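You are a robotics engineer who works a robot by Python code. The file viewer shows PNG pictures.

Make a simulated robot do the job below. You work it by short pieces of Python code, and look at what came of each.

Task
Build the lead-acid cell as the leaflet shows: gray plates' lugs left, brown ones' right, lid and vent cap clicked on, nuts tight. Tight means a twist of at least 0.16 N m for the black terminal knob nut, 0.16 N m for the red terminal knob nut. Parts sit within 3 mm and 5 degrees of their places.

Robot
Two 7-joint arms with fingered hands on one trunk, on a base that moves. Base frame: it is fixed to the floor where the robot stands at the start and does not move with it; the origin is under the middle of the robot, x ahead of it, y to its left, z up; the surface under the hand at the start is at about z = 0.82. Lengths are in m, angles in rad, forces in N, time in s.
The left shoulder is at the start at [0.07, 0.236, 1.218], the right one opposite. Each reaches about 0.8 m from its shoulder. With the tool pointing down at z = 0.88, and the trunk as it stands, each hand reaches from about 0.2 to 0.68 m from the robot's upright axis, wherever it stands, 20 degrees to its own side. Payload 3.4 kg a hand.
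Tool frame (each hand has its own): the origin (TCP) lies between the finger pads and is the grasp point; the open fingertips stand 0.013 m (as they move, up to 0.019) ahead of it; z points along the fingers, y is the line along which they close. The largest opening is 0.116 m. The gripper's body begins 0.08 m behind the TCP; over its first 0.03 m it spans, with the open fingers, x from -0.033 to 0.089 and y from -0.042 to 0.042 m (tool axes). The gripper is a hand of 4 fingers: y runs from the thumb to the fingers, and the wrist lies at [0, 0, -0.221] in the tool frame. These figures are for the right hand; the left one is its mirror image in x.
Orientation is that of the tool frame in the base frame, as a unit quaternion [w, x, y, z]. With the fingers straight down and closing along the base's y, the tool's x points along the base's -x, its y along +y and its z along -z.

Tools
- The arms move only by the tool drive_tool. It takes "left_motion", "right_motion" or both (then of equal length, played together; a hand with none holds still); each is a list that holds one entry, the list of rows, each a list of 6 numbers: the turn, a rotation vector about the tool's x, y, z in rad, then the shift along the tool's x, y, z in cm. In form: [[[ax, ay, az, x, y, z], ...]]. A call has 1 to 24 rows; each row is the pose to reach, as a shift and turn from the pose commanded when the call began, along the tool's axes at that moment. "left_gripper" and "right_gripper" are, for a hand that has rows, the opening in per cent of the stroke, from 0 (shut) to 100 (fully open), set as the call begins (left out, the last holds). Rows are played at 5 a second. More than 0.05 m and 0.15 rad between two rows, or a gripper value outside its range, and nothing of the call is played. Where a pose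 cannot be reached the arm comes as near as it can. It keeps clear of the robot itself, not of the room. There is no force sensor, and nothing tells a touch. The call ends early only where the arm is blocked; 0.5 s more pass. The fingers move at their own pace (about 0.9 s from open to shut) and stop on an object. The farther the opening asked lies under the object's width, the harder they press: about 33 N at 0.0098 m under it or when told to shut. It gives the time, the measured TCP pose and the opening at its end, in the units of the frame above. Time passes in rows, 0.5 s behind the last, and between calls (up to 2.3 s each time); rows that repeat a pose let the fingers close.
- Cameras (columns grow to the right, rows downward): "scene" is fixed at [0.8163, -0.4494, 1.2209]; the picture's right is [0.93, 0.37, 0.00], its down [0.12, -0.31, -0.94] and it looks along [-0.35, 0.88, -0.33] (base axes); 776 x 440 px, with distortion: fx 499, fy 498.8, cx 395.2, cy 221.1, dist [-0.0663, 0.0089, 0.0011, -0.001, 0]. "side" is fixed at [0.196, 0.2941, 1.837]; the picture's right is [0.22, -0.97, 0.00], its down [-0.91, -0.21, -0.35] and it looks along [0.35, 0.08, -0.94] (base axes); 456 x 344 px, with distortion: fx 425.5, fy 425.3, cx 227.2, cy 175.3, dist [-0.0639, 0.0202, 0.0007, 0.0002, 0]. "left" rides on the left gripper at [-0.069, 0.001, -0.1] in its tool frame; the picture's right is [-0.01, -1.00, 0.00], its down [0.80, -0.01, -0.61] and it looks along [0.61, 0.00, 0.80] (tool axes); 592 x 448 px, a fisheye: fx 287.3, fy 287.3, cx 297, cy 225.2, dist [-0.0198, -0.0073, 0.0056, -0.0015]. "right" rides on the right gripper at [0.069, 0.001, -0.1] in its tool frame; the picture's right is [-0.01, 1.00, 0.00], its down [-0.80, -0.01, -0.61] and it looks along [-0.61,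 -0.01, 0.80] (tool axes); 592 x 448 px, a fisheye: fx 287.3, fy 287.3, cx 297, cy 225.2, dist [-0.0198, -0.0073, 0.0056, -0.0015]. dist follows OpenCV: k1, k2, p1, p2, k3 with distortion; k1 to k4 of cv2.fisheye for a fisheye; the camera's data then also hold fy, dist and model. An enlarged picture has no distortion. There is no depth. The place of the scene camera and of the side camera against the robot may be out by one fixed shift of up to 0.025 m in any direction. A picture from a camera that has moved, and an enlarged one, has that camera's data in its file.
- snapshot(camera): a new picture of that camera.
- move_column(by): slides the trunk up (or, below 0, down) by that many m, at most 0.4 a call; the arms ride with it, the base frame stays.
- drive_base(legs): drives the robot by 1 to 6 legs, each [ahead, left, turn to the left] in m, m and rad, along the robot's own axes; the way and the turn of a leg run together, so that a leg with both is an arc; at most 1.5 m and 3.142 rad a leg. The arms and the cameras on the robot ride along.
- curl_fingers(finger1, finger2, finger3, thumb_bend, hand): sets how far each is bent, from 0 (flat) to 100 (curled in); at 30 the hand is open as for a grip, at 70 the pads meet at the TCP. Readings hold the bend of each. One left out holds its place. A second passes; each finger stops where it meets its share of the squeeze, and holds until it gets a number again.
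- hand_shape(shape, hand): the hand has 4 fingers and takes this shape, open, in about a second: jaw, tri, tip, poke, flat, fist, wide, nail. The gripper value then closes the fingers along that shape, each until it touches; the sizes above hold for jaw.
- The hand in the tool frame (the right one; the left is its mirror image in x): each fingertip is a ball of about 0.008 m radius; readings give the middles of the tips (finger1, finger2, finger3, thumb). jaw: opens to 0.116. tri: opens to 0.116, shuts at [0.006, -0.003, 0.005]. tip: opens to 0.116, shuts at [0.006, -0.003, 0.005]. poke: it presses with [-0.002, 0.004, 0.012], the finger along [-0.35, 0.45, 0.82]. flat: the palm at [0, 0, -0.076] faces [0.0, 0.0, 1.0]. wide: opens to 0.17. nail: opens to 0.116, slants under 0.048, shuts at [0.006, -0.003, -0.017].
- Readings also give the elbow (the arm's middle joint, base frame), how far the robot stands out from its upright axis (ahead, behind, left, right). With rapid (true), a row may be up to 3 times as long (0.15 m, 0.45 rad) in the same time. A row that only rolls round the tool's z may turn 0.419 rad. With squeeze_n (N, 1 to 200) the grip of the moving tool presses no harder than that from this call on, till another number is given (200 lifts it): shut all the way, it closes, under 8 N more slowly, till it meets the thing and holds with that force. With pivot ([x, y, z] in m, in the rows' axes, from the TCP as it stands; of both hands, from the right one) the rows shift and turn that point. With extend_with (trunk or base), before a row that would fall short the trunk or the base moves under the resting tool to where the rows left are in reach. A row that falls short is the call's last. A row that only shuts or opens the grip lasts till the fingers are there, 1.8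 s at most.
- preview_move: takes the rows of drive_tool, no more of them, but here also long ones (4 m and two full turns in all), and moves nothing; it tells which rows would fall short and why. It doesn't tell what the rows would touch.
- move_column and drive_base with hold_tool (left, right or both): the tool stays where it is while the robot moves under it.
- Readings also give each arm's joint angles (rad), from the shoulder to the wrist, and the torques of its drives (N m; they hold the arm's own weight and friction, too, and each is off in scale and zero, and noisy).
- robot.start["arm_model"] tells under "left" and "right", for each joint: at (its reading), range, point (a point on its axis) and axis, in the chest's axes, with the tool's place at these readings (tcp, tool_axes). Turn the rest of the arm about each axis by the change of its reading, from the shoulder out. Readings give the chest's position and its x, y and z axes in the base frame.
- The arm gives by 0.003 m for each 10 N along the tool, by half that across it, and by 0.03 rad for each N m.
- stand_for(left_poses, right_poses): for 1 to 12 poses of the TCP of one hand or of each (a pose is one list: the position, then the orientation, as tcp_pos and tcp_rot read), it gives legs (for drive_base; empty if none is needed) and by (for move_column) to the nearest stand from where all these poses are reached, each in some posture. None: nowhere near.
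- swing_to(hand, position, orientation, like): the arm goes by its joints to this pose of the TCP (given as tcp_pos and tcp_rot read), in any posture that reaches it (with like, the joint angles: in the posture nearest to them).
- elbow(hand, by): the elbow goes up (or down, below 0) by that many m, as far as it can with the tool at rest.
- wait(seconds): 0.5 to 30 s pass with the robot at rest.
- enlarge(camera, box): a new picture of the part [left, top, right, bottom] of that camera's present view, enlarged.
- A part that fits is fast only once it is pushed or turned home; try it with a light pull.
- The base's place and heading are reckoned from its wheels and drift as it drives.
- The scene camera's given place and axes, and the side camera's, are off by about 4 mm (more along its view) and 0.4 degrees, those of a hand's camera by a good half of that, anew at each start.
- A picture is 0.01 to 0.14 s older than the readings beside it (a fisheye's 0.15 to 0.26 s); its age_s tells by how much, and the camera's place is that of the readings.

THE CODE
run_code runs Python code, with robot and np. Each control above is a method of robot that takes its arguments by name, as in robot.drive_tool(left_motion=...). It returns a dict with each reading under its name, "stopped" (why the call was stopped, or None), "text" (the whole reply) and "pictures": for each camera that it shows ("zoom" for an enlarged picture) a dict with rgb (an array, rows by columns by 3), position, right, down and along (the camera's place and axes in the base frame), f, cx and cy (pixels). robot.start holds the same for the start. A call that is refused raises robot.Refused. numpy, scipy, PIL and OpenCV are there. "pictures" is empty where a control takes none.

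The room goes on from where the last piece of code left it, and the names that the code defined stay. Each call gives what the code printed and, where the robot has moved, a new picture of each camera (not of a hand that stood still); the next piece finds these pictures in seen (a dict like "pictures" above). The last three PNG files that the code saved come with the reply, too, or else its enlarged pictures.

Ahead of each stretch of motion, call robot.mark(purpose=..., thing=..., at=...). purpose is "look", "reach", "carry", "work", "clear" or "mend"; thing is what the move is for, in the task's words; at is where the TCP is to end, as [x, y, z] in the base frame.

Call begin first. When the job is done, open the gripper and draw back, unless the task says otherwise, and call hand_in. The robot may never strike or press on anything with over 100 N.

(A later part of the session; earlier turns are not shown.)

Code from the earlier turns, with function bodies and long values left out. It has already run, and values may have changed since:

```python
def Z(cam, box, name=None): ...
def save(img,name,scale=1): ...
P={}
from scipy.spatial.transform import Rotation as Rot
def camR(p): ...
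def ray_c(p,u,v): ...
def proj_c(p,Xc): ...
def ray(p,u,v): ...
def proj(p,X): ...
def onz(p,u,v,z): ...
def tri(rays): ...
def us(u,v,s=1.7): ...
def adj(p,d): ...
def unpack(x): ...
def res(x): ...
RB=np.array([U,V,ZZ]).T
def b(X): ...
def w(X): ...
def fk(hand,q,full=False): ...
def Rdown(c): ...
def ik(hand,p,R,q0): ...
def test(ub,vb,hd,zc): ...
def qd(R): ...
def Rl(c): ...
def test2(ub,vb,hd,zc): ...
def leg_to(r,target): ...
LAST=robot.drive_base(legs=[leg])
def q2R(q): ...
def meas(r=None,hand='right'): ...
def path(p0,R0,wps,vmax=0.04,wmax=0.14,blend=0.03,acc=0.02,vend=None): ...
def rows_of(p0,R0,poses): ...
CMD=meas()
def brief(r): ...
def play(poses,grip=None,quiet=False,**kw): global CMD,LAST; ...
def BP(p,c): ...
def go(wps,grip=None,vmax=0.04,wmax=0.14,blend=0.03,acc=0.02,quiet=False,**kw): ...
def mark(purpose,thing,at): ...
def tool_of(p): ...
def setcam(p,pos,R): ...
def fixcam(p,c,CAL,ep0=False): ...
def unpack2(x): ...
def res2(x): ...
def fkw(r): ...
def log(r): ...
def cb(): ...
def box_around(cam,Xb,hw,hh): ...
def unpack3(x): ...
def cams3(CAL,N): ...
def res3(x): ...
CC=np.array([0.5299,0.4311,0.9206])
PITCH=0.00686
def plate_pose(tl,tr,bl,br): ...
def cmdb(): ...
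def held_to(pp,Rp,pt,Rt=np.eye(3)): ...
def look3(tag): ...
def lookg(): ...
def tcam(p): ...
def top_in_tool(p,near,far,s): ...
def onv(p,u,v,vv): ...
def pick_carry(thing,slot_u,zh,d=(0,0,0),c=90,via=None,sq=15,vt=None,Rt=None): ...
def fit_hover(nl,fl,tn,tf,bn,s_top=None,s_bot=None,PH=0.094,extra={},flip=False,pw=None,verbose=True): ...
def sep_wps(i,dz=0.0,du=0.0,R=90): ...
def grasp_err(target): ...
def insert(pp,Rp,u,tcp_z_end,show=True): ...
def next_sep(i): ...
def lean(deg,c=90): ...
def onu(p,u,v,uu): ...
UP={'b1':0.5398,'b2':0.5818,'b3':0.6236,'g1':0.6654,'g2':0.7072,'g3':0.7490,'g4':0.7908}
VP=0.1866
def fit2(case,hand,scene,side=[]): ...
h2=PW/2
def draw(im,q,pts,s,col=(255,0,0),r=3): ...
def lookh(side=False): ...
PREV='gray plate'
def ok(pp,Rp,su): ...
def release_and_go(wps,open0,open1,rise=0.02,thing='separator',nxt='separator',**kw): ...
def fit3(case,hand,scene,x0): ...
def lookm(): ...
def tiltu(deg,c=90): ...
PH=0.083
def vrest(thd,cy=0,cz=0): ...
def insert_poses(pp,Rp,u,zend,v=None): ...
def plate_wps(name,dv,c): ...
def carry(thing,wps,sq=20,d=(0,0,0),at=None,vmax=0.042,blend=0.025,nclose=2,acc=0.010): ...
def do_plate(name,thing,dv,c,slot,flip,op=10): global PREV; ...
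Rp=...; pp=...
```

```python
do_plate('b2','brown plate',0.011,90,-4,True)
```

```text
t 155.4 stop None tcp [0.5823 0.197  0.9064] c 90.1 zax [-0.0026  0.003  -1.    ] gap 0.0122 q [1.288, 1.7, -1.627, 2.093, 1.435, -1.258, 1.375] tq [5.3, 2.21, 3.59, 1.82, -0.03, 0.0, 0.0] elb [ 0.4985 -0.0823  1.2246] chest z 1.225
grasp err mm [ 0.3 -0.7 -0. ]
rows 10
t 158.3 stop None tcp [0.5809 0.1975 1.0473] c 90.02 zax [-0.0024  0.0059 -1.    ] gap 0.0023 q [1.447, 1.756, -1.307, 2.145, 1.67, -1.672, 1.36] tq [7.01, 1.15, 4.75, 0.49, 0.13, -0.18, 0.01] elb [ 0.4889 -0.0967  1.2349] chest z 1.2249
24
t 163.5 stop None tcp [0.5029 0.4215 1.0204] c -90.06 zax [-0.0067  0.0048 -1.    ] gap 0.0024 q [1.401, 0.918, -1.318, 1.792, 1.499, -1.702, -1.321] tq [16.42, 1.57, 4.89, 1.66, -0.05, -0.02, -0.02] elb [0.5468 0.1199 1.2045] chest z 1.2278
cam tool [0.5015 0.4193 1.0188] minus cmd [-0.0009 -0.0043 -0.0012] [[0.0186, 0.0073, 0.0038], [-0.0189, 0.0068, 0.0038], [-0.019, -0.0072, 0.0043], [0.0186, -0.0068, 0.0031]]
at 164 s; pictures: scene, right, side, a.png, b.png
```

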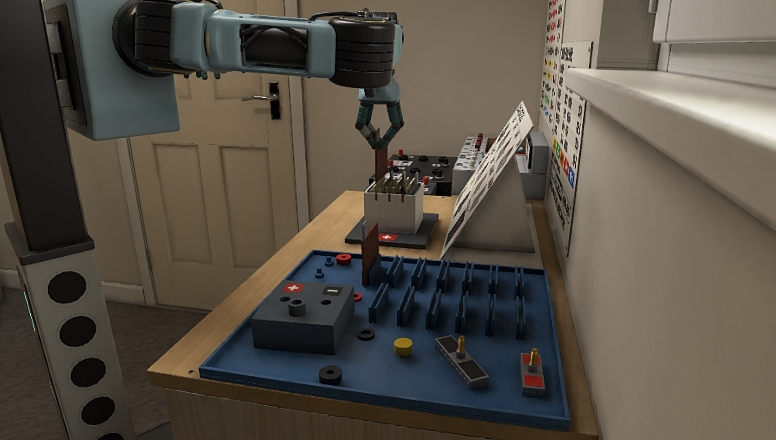

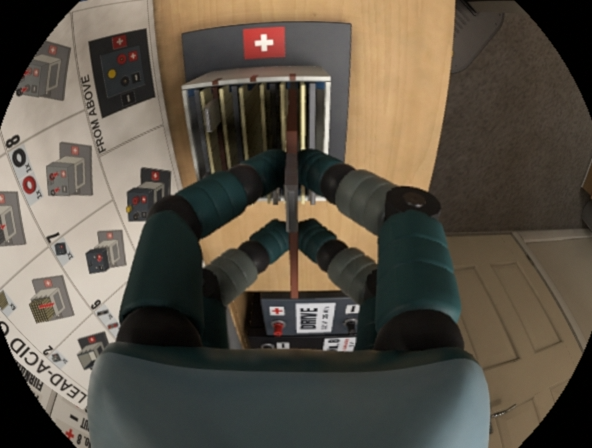

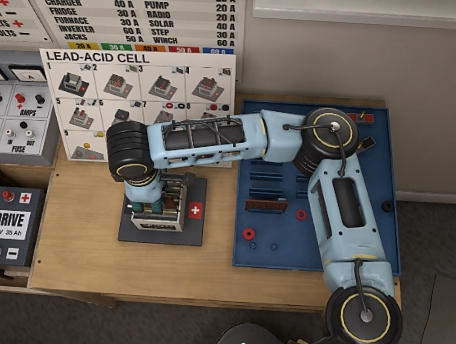

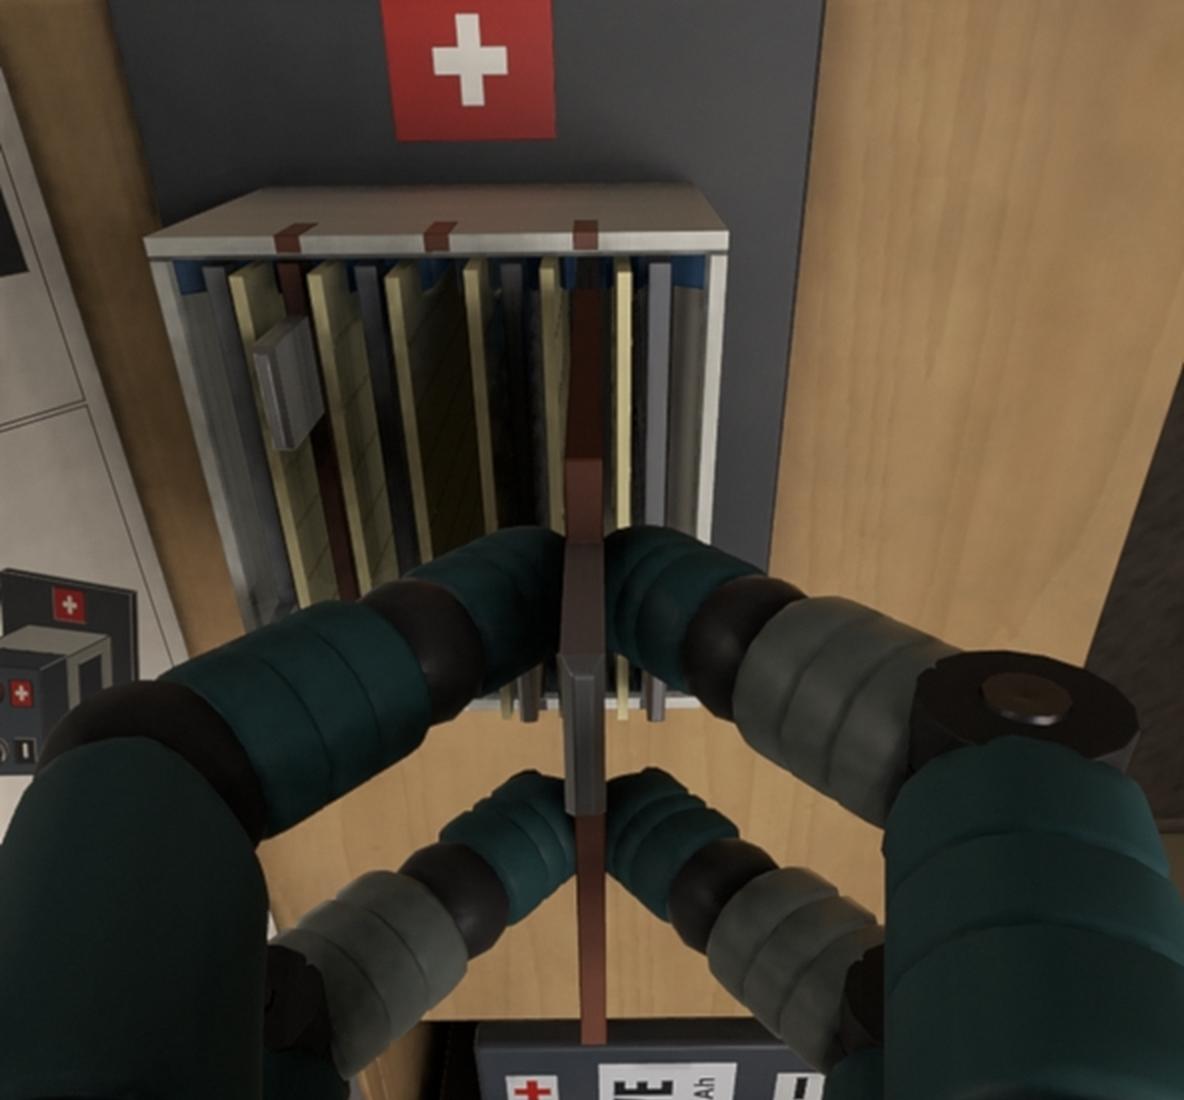

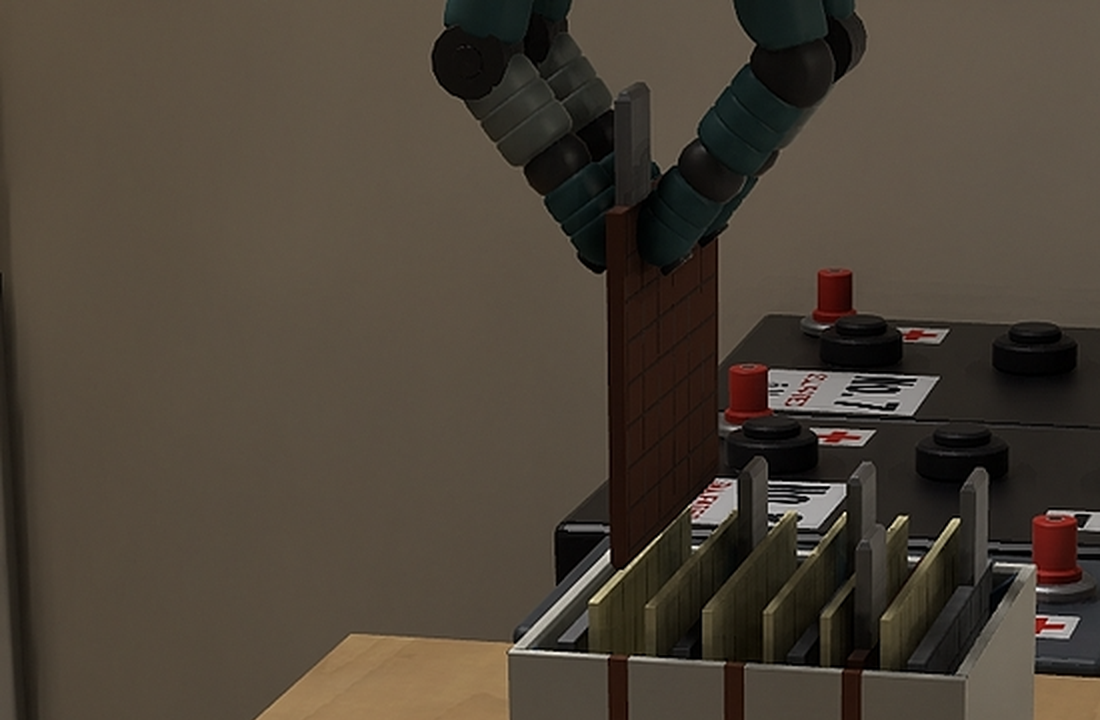

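```python
pp,Rp=fit2({'cNR':(729,231),'cFR':(144,237)},[(-h2,PH,(584,458),1),(-h2,0.0015,(586,290),0.8),(h2,PH,(594,1043),1)],[(-h2,PH,(615,213)),(-h2,0,(618,568))])
ok(pp,Rp,CC[0]-4*PITCH); insert(pp,Rp,CC[0]-4*PITCH,0.9485)
```

```text
cam corr [-0.2427  2.7602  1.4123] bottom [0.5023 0.432  0.9414] deg [-0.3426 -0.3929 -0.1392] res [ 2.6  1.7 -3.9  0.6  0.1 -0.5  1.2  1.6 -0.  -2.   0.4 -1.4  2.5 -2.3]
t 166.0 stop None tcp [0.5013 0.4201 0.9493] c -89.98 zax [-0.0024  0.0059 -1.    ] gap 0.0024 q [1.292, 0.927, -1.395, 1.784, 1.398, -1.548, -1.333] tq [14.87, 1.76, 4.1, 2.12, 0.09, -0.82, -0.1] elb [0.5458 0.1152 1.1825] chest z 1.2268
cam tool [0.5022 0.4174 0.948 ] minus cmd [-0.001  -0.0047 -0.001 ]
at 166 s; pictures: scene, right, side, c.png
```

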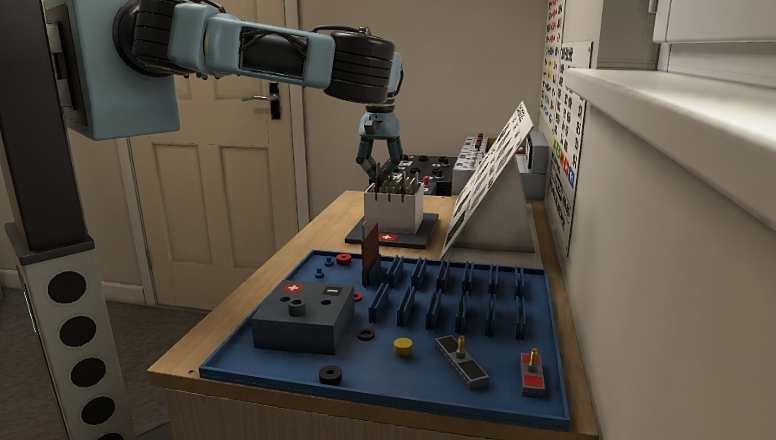

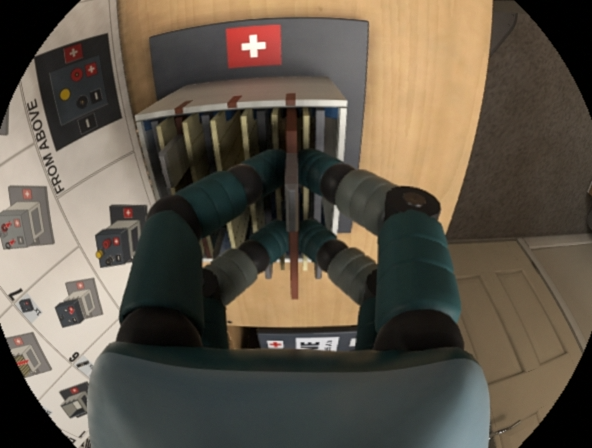

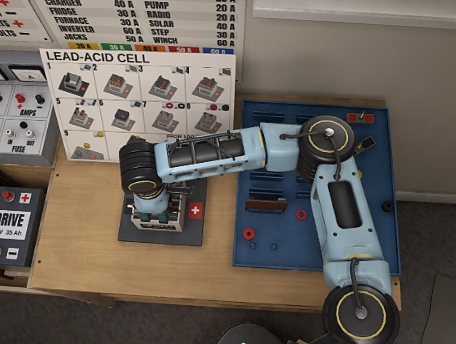

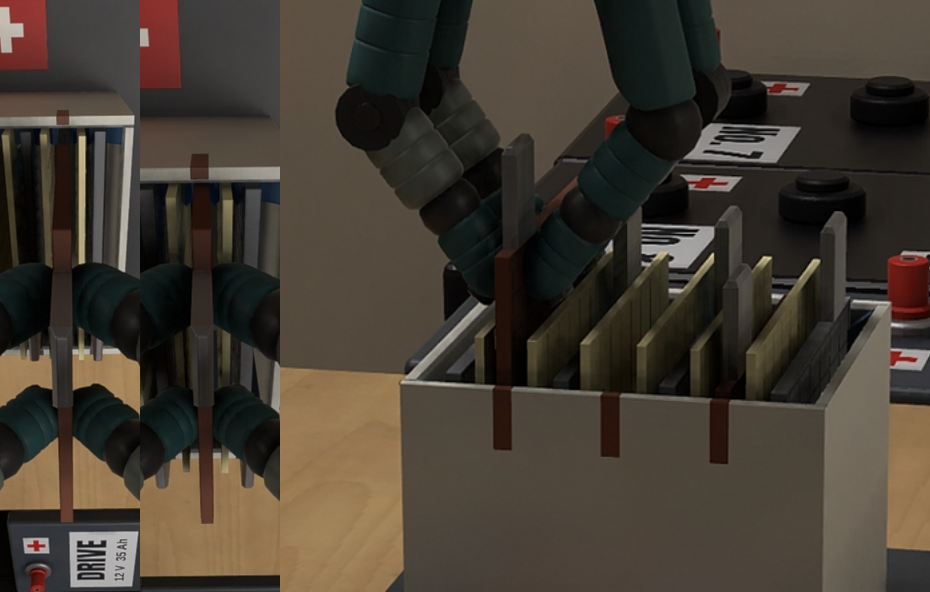

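```python
do_plate('b1','brown plate',-0.011,270,0,False)
```

```text
t 168.9 stop None tcp [0.5394 0.1744 0.9054] c -90.15 zax [-0.0013  0.0015 -1.    ] gap 0.0117 q [1.18, 1.815, -1.588, 2.276, 1.381, -1.208, -1.682] tq [3.8, 2.62, 3.15, 1.45, -0.04, 0.02, 0.0] elb [ 0.4794 -0.1056  1.2392] chest z 1.2263
grasp err mm [-0.6 -2.1 -1. ]
rows 16
t 174.3 stop None tcp [0.531  0.4219 1.0198] c -90.15 zax [-0.0013  0.0015 -1.    ] gap 0.0019 q [1.396, 0.927, -1.295, 1.709, 1.485, -1.714, -1.415] tq [16.68, 1.15, 4.76, 1.76, -0.03, -0.08, -0.08] elb [0.5477 0.1183 1.1986] chest z 1.2235
cam tool [0.5304 0.4194 1.019 ] minus cmd [ 0.0005 -0.0042 -0.001 ] [[0.019, 0.0056, 0.0042], [-0.0191, 0.0069, 0.0032], [-0.0194, -0.0072, 0.0043], [0.0187, -0.0064, 0.0031]]
at 174 s; pictures: scene, right, side, a.png, b.png
```

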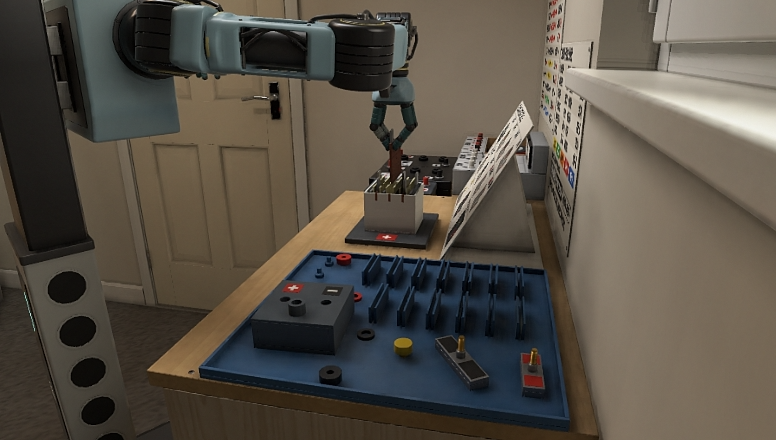

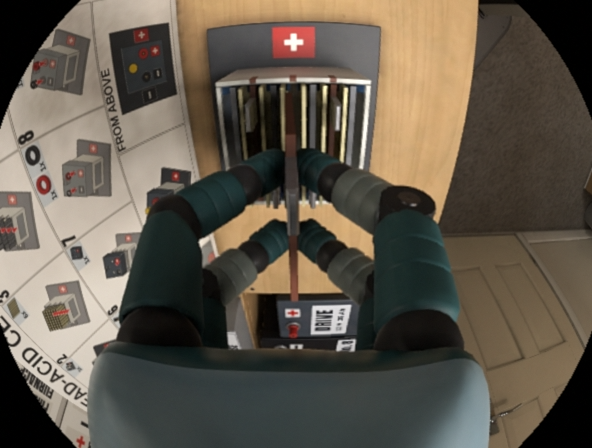

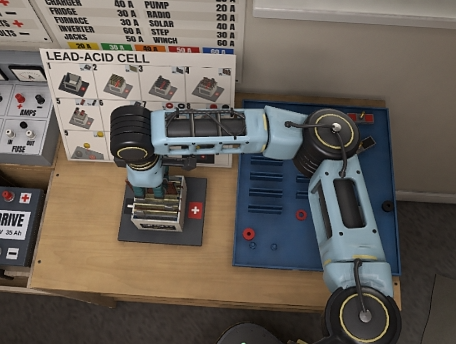

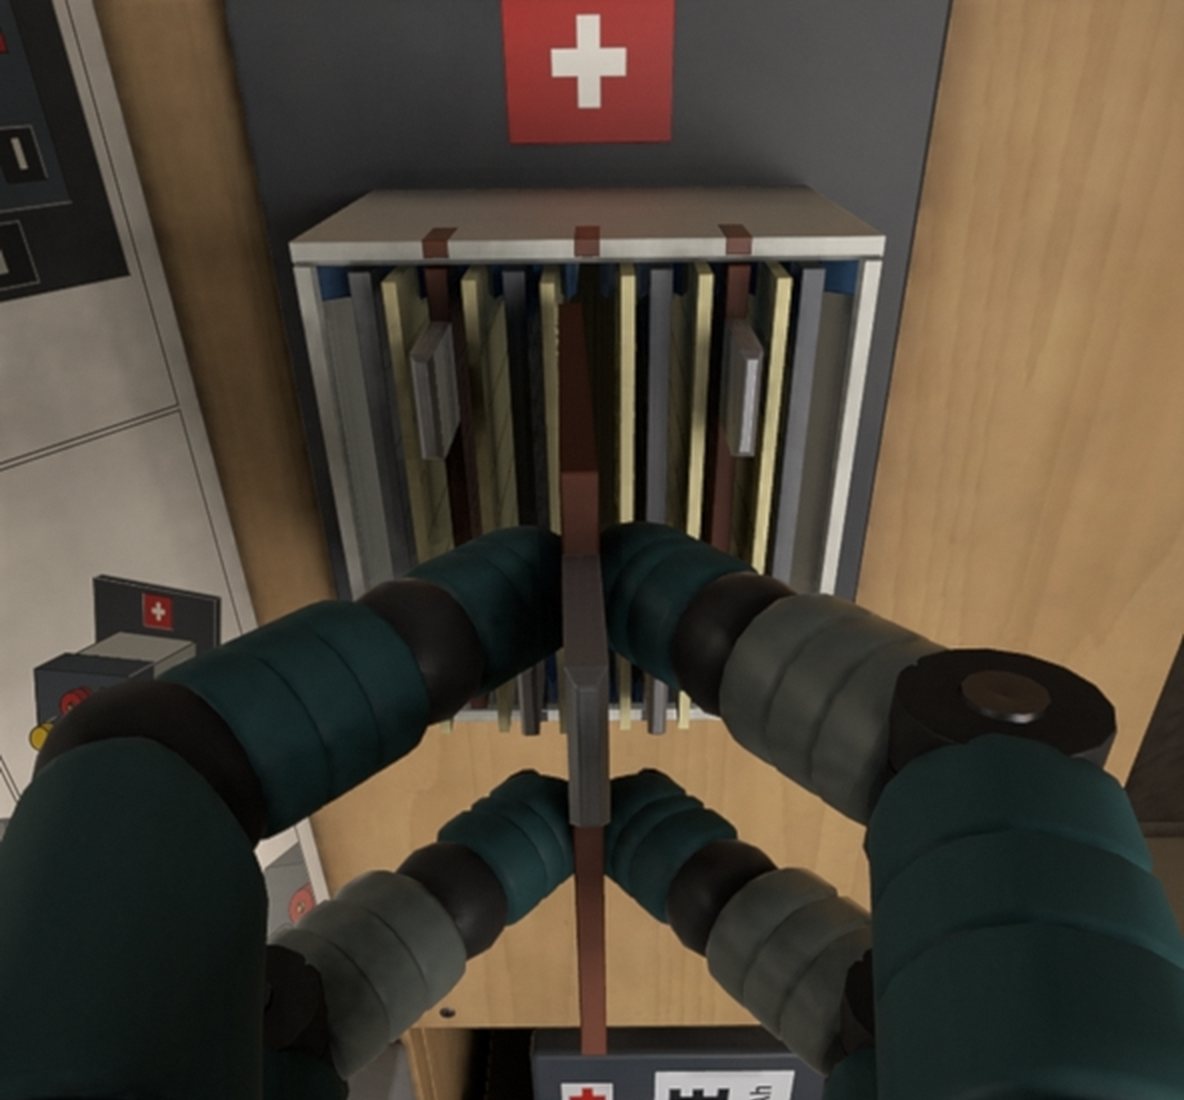

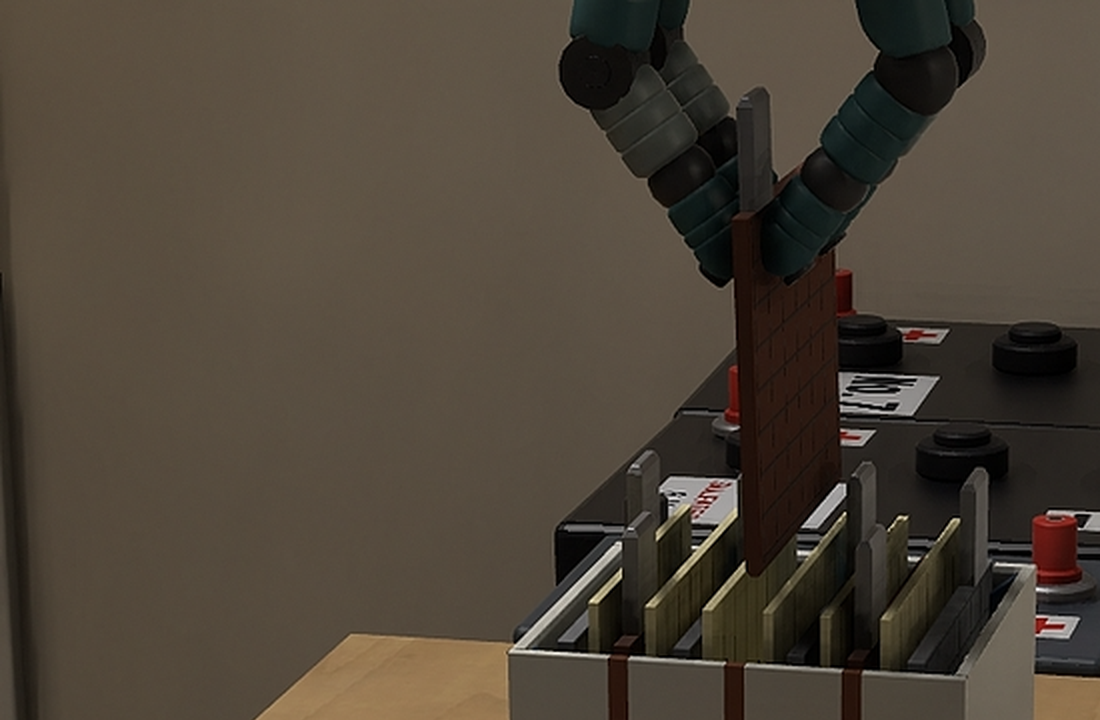

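```python
pp,Rp=fit2({'cNR':(886,236),'cFR':(289,242)},[(-h2,PH,(579,472),1),(-h2,0.0015,(571,304),0.8),(h2,PH,(594,1054),1)],[(-h2,PH,(741,219)),(-h2,0,(752,575))])
ok(pp,Rp,CC[0]); insert(pp,Rp,CC[0],0.949)
P['S_bs']=Z('scene',[425,328,497,396]); P['S_rs']=Z('scene',[500,340,572,404])
save(np.hstack([P['S_bs']['rgb'][:,130:650],P['S_rs']['rgb'][:,190:560]]),'a.png',1.7)
print(P['S_bs']['rgb'].shape)
```

```text
cam corr [-0.3301  2.5828 -0.9701] bottom [0.5329 0.4332 0.9405] deg [-0.209  -1.8679  0.1887] res [-0.1  0.5  0.8 -0.4 -0.3  0.1 -0.1  0.  -0.  -0.  -0.9  0.3 -0.2 -0.3]
!! time_s: 176.8
left_tcp_pos: [-0.2189, 0.7054, 1.1371]
left_tcp_rot: [0.0, -0.535, 0.845, -0.002]
left_finger_gap: 0.1159
left_shape: jaw
left_bend: [30.0, 30.0, 30.0, 30.0]
left_fingertips: [[-0.0195, 0.0662, 0.0053], [0.0194, 0.0662, 0.0049], [0.0195, -0.066, 0.0053], [-0.0189, -0.0662, 0.0046]]
left_joint angles: [-0.026, 1.756, 0.328, 1.819, 1.829, -1.81, 1.883]
left_joint torques: [5.93, 10.11, 6.07, -1.72, 0.05, 0.06, -0.04]
left_elbow: [-0.3956, 0.4688, 1.2856]
right_tcp_pos: [0.4497, 0.5083, 0.9644]
right_tcp_rot: [0.006, 0.763, -0.646, -0.015]
right_finger_gap: 0.0055
right_shape: jaw
right_bend: [71.0, 71.0, 72.0, 68.0]
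right_fingertips: [[0.0193, 0.0071, 0.0037], [-0.0191, 0.0069, 0.0032], [-0.0193, -0.005, 0.0031], [0.0176, -0.0066, 0.0018]]
right_joint angles: [1.285, 0.93, -1.319, 1.684, 1.433, -1.587, -1.45]
right_joint torques: [-9.0, 7.04, -6.33, -0.78, 0.14, -7.06, -0.04]
right_elbow: [0.5194, 0.2018, 1.1777]
right joints allow a turn about the tool's z of: [4.363, -1.571]
trunk travel left (down, up): [-0.731, 0.209]
robot x, y, heading: [0.0131, 0.1628, 1.13]
stands out: [0.548, 0.263, 0.574, 0.503]
chest position: [0.0121, 0.1681, 1.2253]
chest axes: [[0.4287, 0.9034, -0.0026], [-0.9034, 0.4287, -0.0054], [-0.0038, 0.0046, 1.0]]
Traceback (most recent call last):
  File "code56", line 3, in <module>
    ok(pp,Rp,CC[0]); insert(pp,Rp,CC[0],0.949)
                     ~~~~~~^^^^^^^^^^^^^^^^^^^
  File "code27", line 6, in insert
    ps=insert_poses(pp,Rp,u,zend); play(ps)
                                   ~~~~^^^^
  File "code15", line 14, in play
    print('!!',LAST['text']); CMD=meas(); raise RuntimeError('stopped')
                                          ^^^^^^^^^^^^^^^^^^^^^^^^^^^^^
RuntimeError: stopped
at 177 s; pictures: scene, right, side
```

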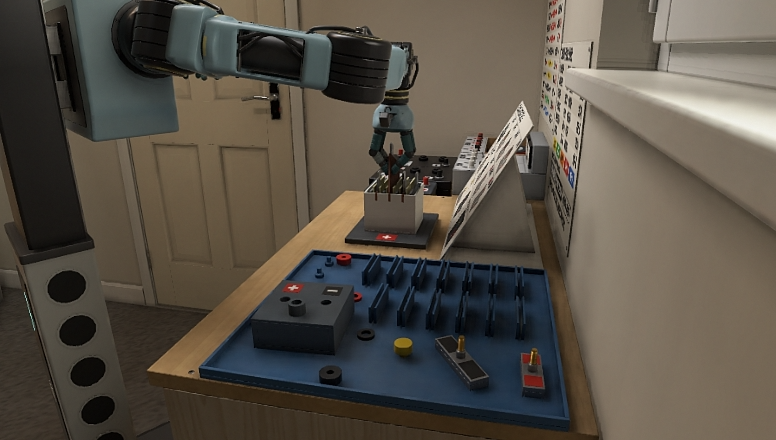

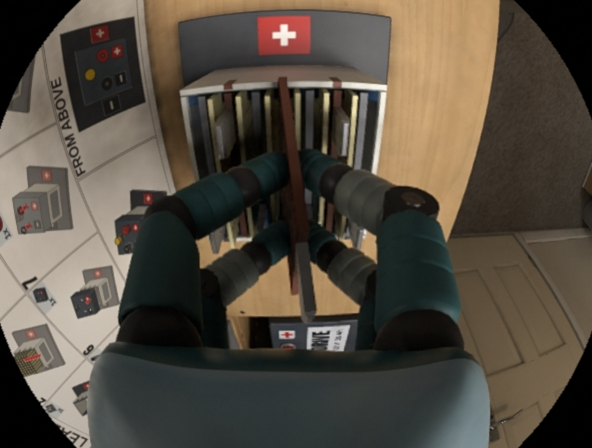

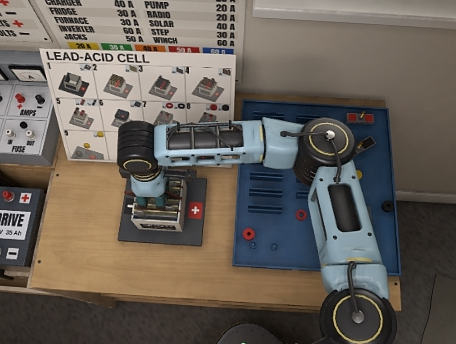

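```python
print(LAST['stopped'])
CMD=BP([CC[0],CC[1]+0.0035-0.011,1.020],270)
zt=0.5*(b(tool_of(P['h'])[0])[2]+1.0198); zend=pp[2]-(zt-0.949)
CMD=insert_poses(pp,Rp,CC[0],zend)[-1]; print('cmd',b(CMD[0]),'meas',b(meas()[0]))
P['h_b1']=P['h']; P['hs_b1']=P['hs']
lookm()
# contact force from the torque change
def jac(r):
    p,R,pts,axs=fk('right',r['right_joint angles'],True); C=RB.T@np.array(r['chest axes']).T
    return np.array([np.r_[C@np.cross(a,p-q),C@a] for q,a in zip(pts,axs)]).T
J=jac(LAST); dt=np.array(LAST['right_joint torques'])-np.array([16.2,1.2,4.4,2.2,0,-0.1,-0.05])
print('wrench by arm',np.linalg.lstsq(J.T,dt,rcond=None)[0])
```

```text
None
cmd [0.5294 0.4212 0.9496] meas [0.5266 0.4281 0.9644]
[[0.0193, 0.0071, 0.0037], [-0.0191, 0.0069, 0.0032], [-0.0193, -0.005, 0.0031], [0.0176, -0.0066, 0.0018]]
wrench by arm [  1.3566 -22.8058 -35.5442   0.305    2.465   -0.305 ]
at 177 s; pictures: a.png, b.png, c.png
```

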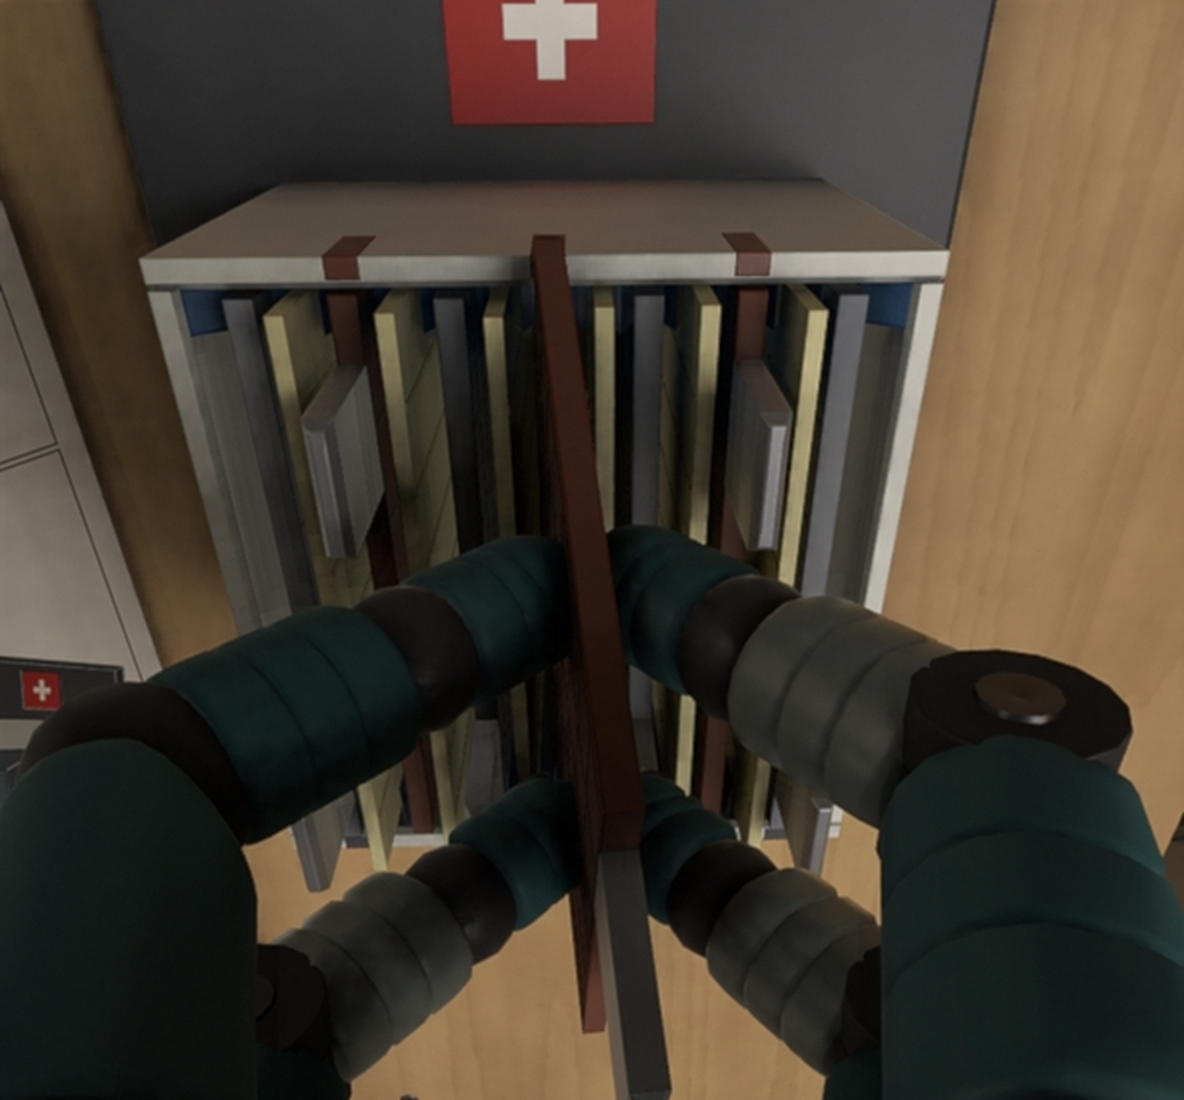

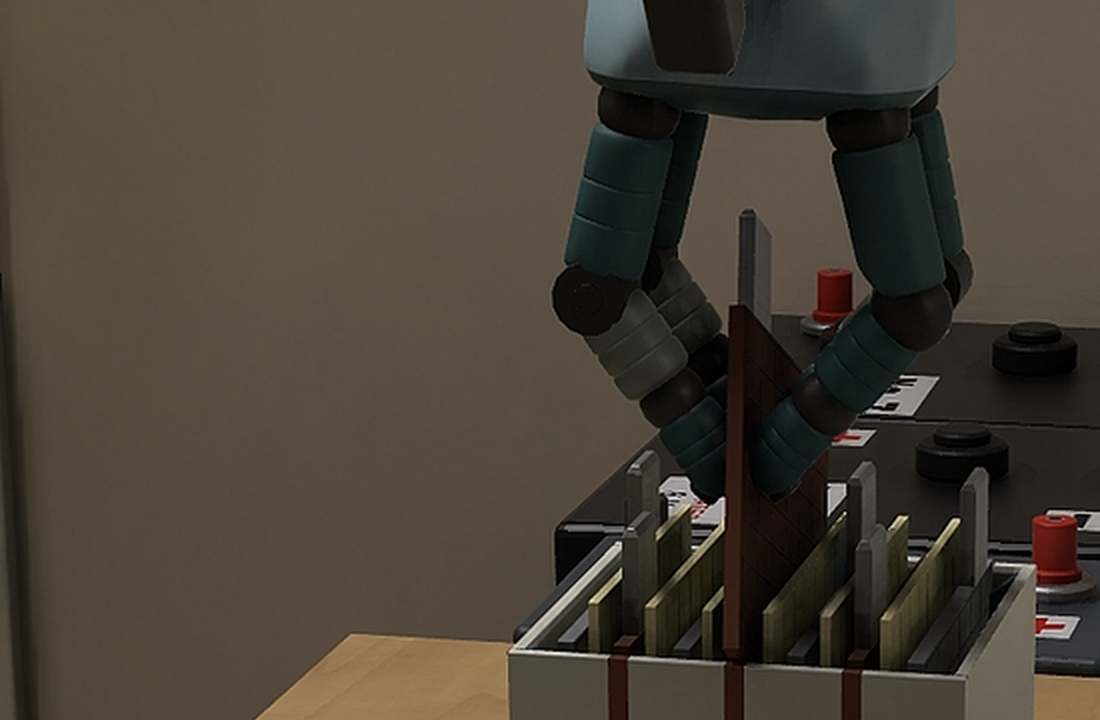

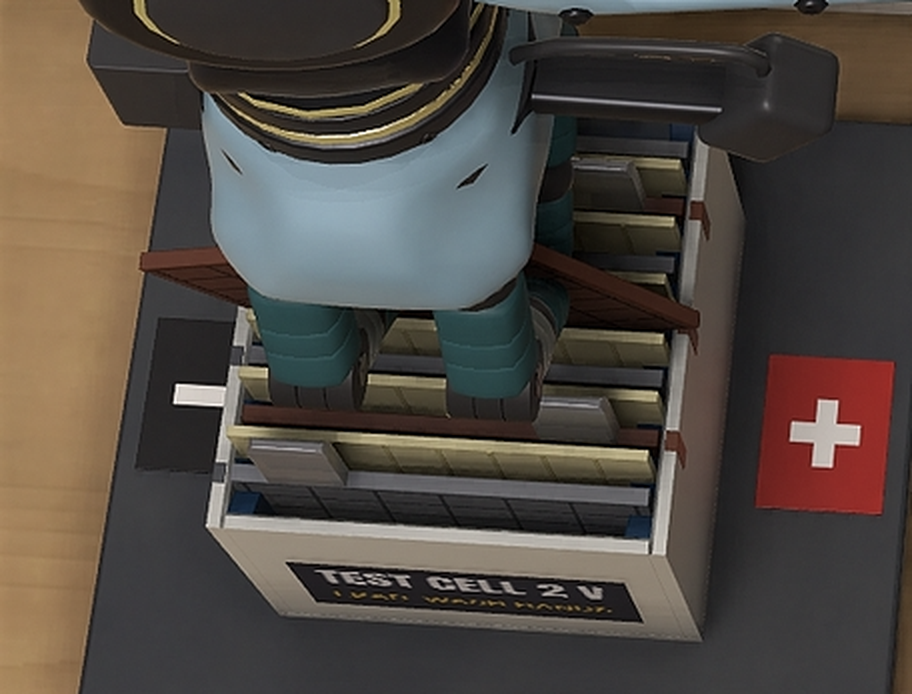

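```python
pp,Rp,cc=fit3({'cNR':(948,251),'cFR':(140,259)},[(-h2,0.0015,(549,238),0.7),(-h2,PH,(622,813),1),(h2,PH,(593,1031),1)],[(-h2,PH,(737,307)),(-h2,0.001,(732,652))],[0.53,0.42,0.90,-0.45,0,0])
print(vrest(-np.degrees(Rot.from_matrix(Rp).as_rotvec()[0]))[0])
p,R=cmdb(); tgt=b(meas()[0])+[0.001,0.0028,-0.0005]
mark('mend','brown plate',tgt)
go([(tgt,R)],vmax=0.008,acc=0.006)
print('wrench by arm',np.linalg.lstsq(jac(LAST).T,np.array(LAST['right_joint torques'])-np.array([16.2,1.2,4.4,2.2,0,-0.1,-0.05]),rcond=None)[0])
```

```text
cam corr [-0.4516  1.462  -0.3231] bottom [0.5315 0.4183 0.903 ] deg [-26.3328  -4.8513  -0.5073] res [ 1.7  0.8 -1.   0.1 -0.4  1.4 -0.1 -0.8 -0.1 -0.8 -0.3 -1.  -1.1 -1.8]
[0.5162 0.418  0.9026]
t 177.9 stop None tcp [0.5288 0.4271 0.9669] c -90.06 zax [-0.0338  0.0028 -0.9994] gap 0.0048 q [1.293, 0.906, -1.318, 1.665, 1.436, -1.609, -1.442] tq [14.19, 1.99, 3.35, 1.39, 0.03, -1.39, 0.02] elb [0.5447 0.1171 1.179 ] chest z 1.223
wrench by arm [ 1.5935 -0.4189 -1.6319 -1.0143  0.4715 -0.062 ]
at 178 s; pictures: scene, left, side
```

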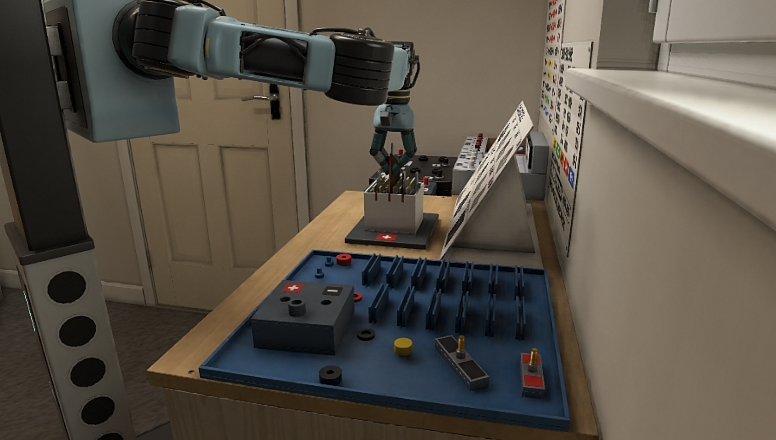

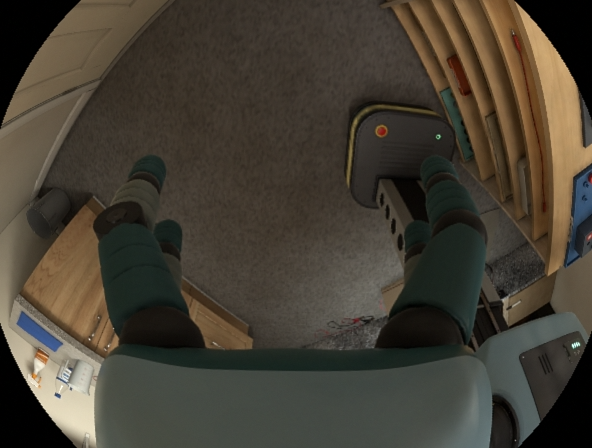

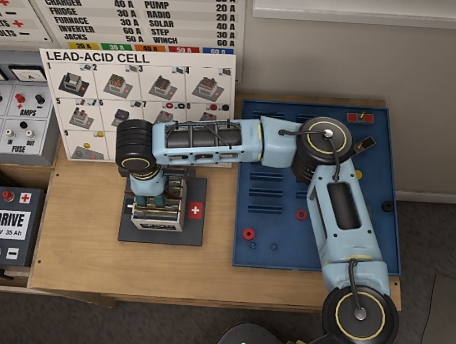

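```python
c_,R_=vrest(30); c_[0]=CC[0]
tgt=c_+R_@np.array([0,-0.011,PH-0.003])+[-0.001,0.0033,0.0]; print(tgt)
ps=[CMD]+path(*CMD,[BP(tgt,tiltu(-28,270))],vmax=0.01,wmax=0.10,acc=0.005)
r=robot.preview_move(right_motion=[rows_of(*CMD,ps)]); print(r['text']); assert 'every row is in reach' in r['text']
mark('mend','brown plate',tgt)
play(ps,grip=16); lookm()
```

```text
[0.5289 0.448  0.9766]
every row is in reach
right fingertips at the last pose, as now bent (base frame): [[0.445, 0.506, 0.982], [0.44, 0.539, 0.964], [0.452, 0.541, 0.965], [0.459, 0.51, 0.983]]
t 180.7 stop None tcp [0.5281 0.4449 0.979 ] c -89.99 zax [-0.0027 -0.468  -0.8837] gap 0.0193 q [1.534, 0.424, -1.676, 1.023, 1.604, -1.937, -1.578] tq [20.61, 0.05, 3.41, 0.75, 0.11, -0.61, -0.09] elb [0.4977 0.2456 1.2109] chest z 1.2217
[[0.0195, 0.0168, 0.0039], [-0.0184, 0.0177, 0.0041], [-0.0194, -0.0172, 0.0051], [0.0177, -0.0172, 0.0041]]
at 181 s; pictures: scene, right, side, a.png, b.png, c.png
```

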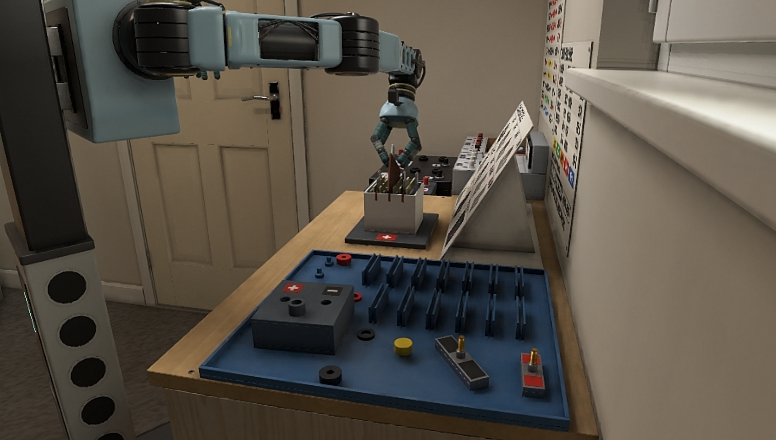

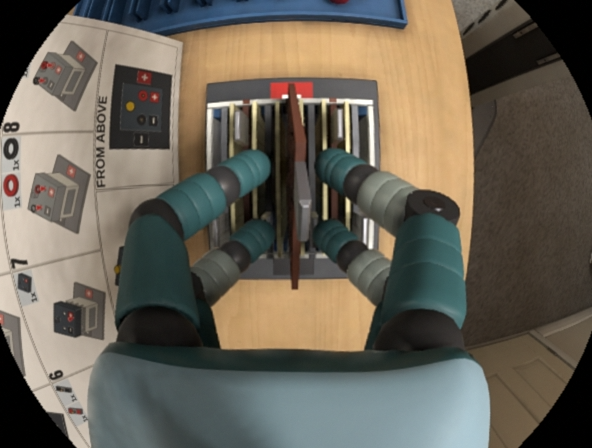

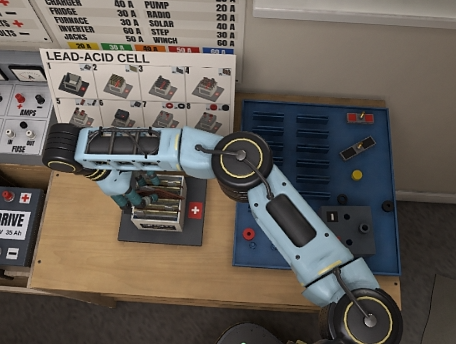

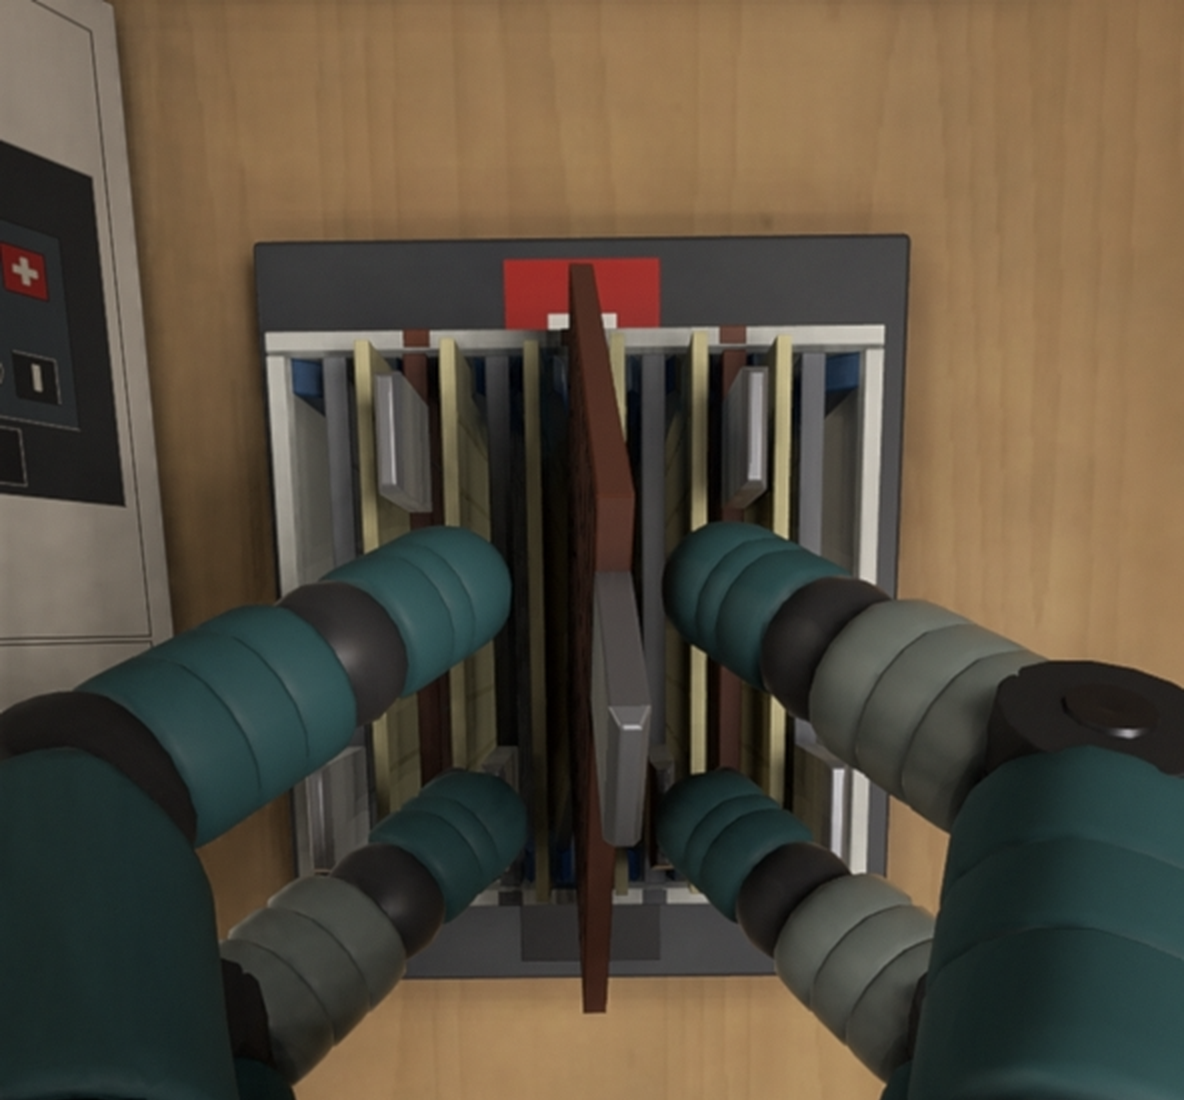

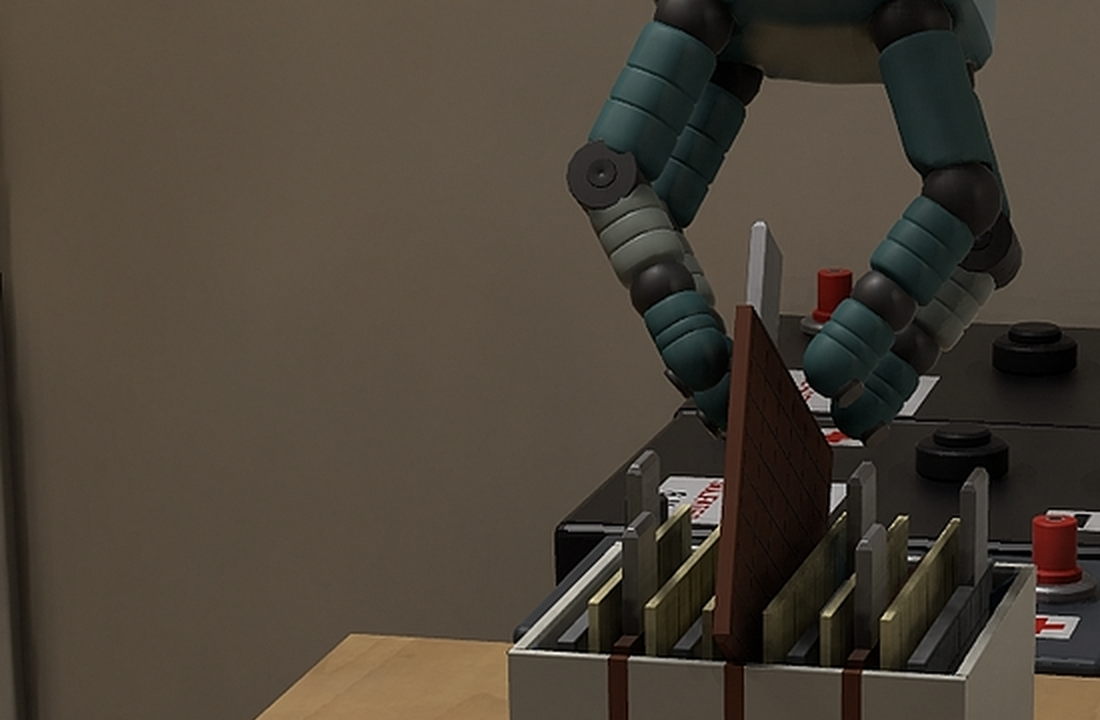

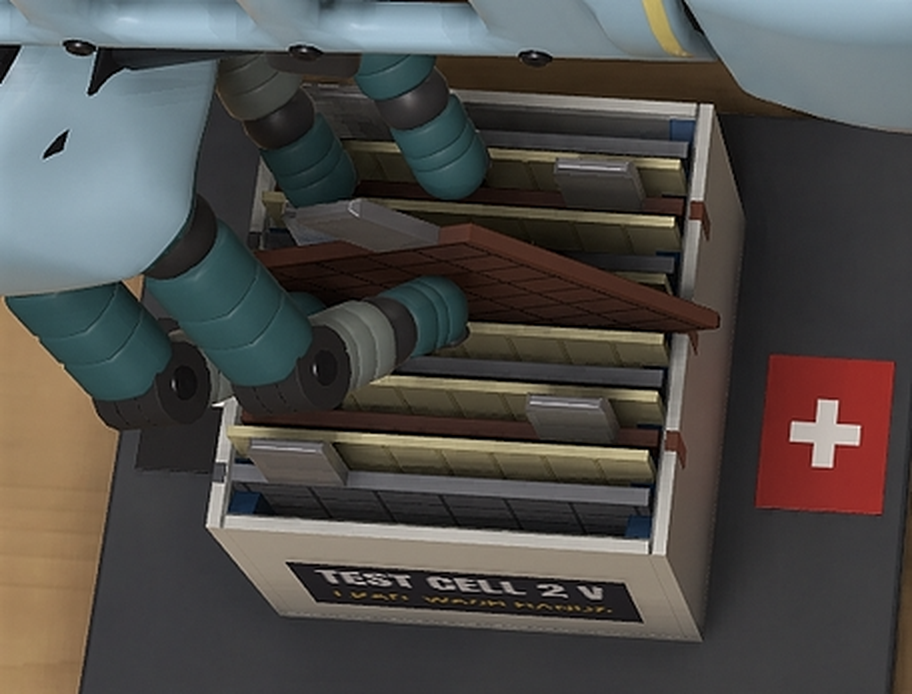

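```python
pp,Rp,cc=fit3({'cNR':(885,324),'cFR':(264,333)},[(-h2,0.0015,(582,265),0.7),(-h2,PH,(615,497),1),(h2,PH,(595,1012),1)],[(-h2,PH,(744,308)),(-h2,0.001,(723,637))],[0.53,0.41,0.90,-0.6,0,0])
t,R=tool_of(P['h']); t=t+cc[:3]
tips=np.array([Rp.T@(b(t+R@np.array(f_))-pp) for f_ in LAST['right_fingertips']]); print(tips)
for n,(v,z) in dict(tl=(h2,PH),tr=(-h2,PH),bl=(h2,0),br=(-h2,0)).items(): print(n,pp+Rp@np.array([0,v,z]))
```

```text
cam corr [-0.7038  1.8045 -1.7846] bottom [0.5307 0.41   0.9014] deg [-34.351   -3.6012  -1.2209] res [-0.3  1.3  0.9 -1.2 -0.8 -0.1  0.2  0.   0.   0.2  0.8 -0.  -1.7  0.3]
[[-0.0145 -0.0334  0.0762]
 [-0.0165  0.0042  0.0803]
 [ 0.0182  0.0066  0.0775]
 [ 0.0194 -0.0304  0.0743]]
tl [0.5282 0.4963 0.9429]
tr [0.5245 0.4173 0.9968]
bl [0.5326 0.4495 0.8745]
br [0.5289 0.3705 0.9284]
at 181 s; pictures: none, as the robot has not moved
```

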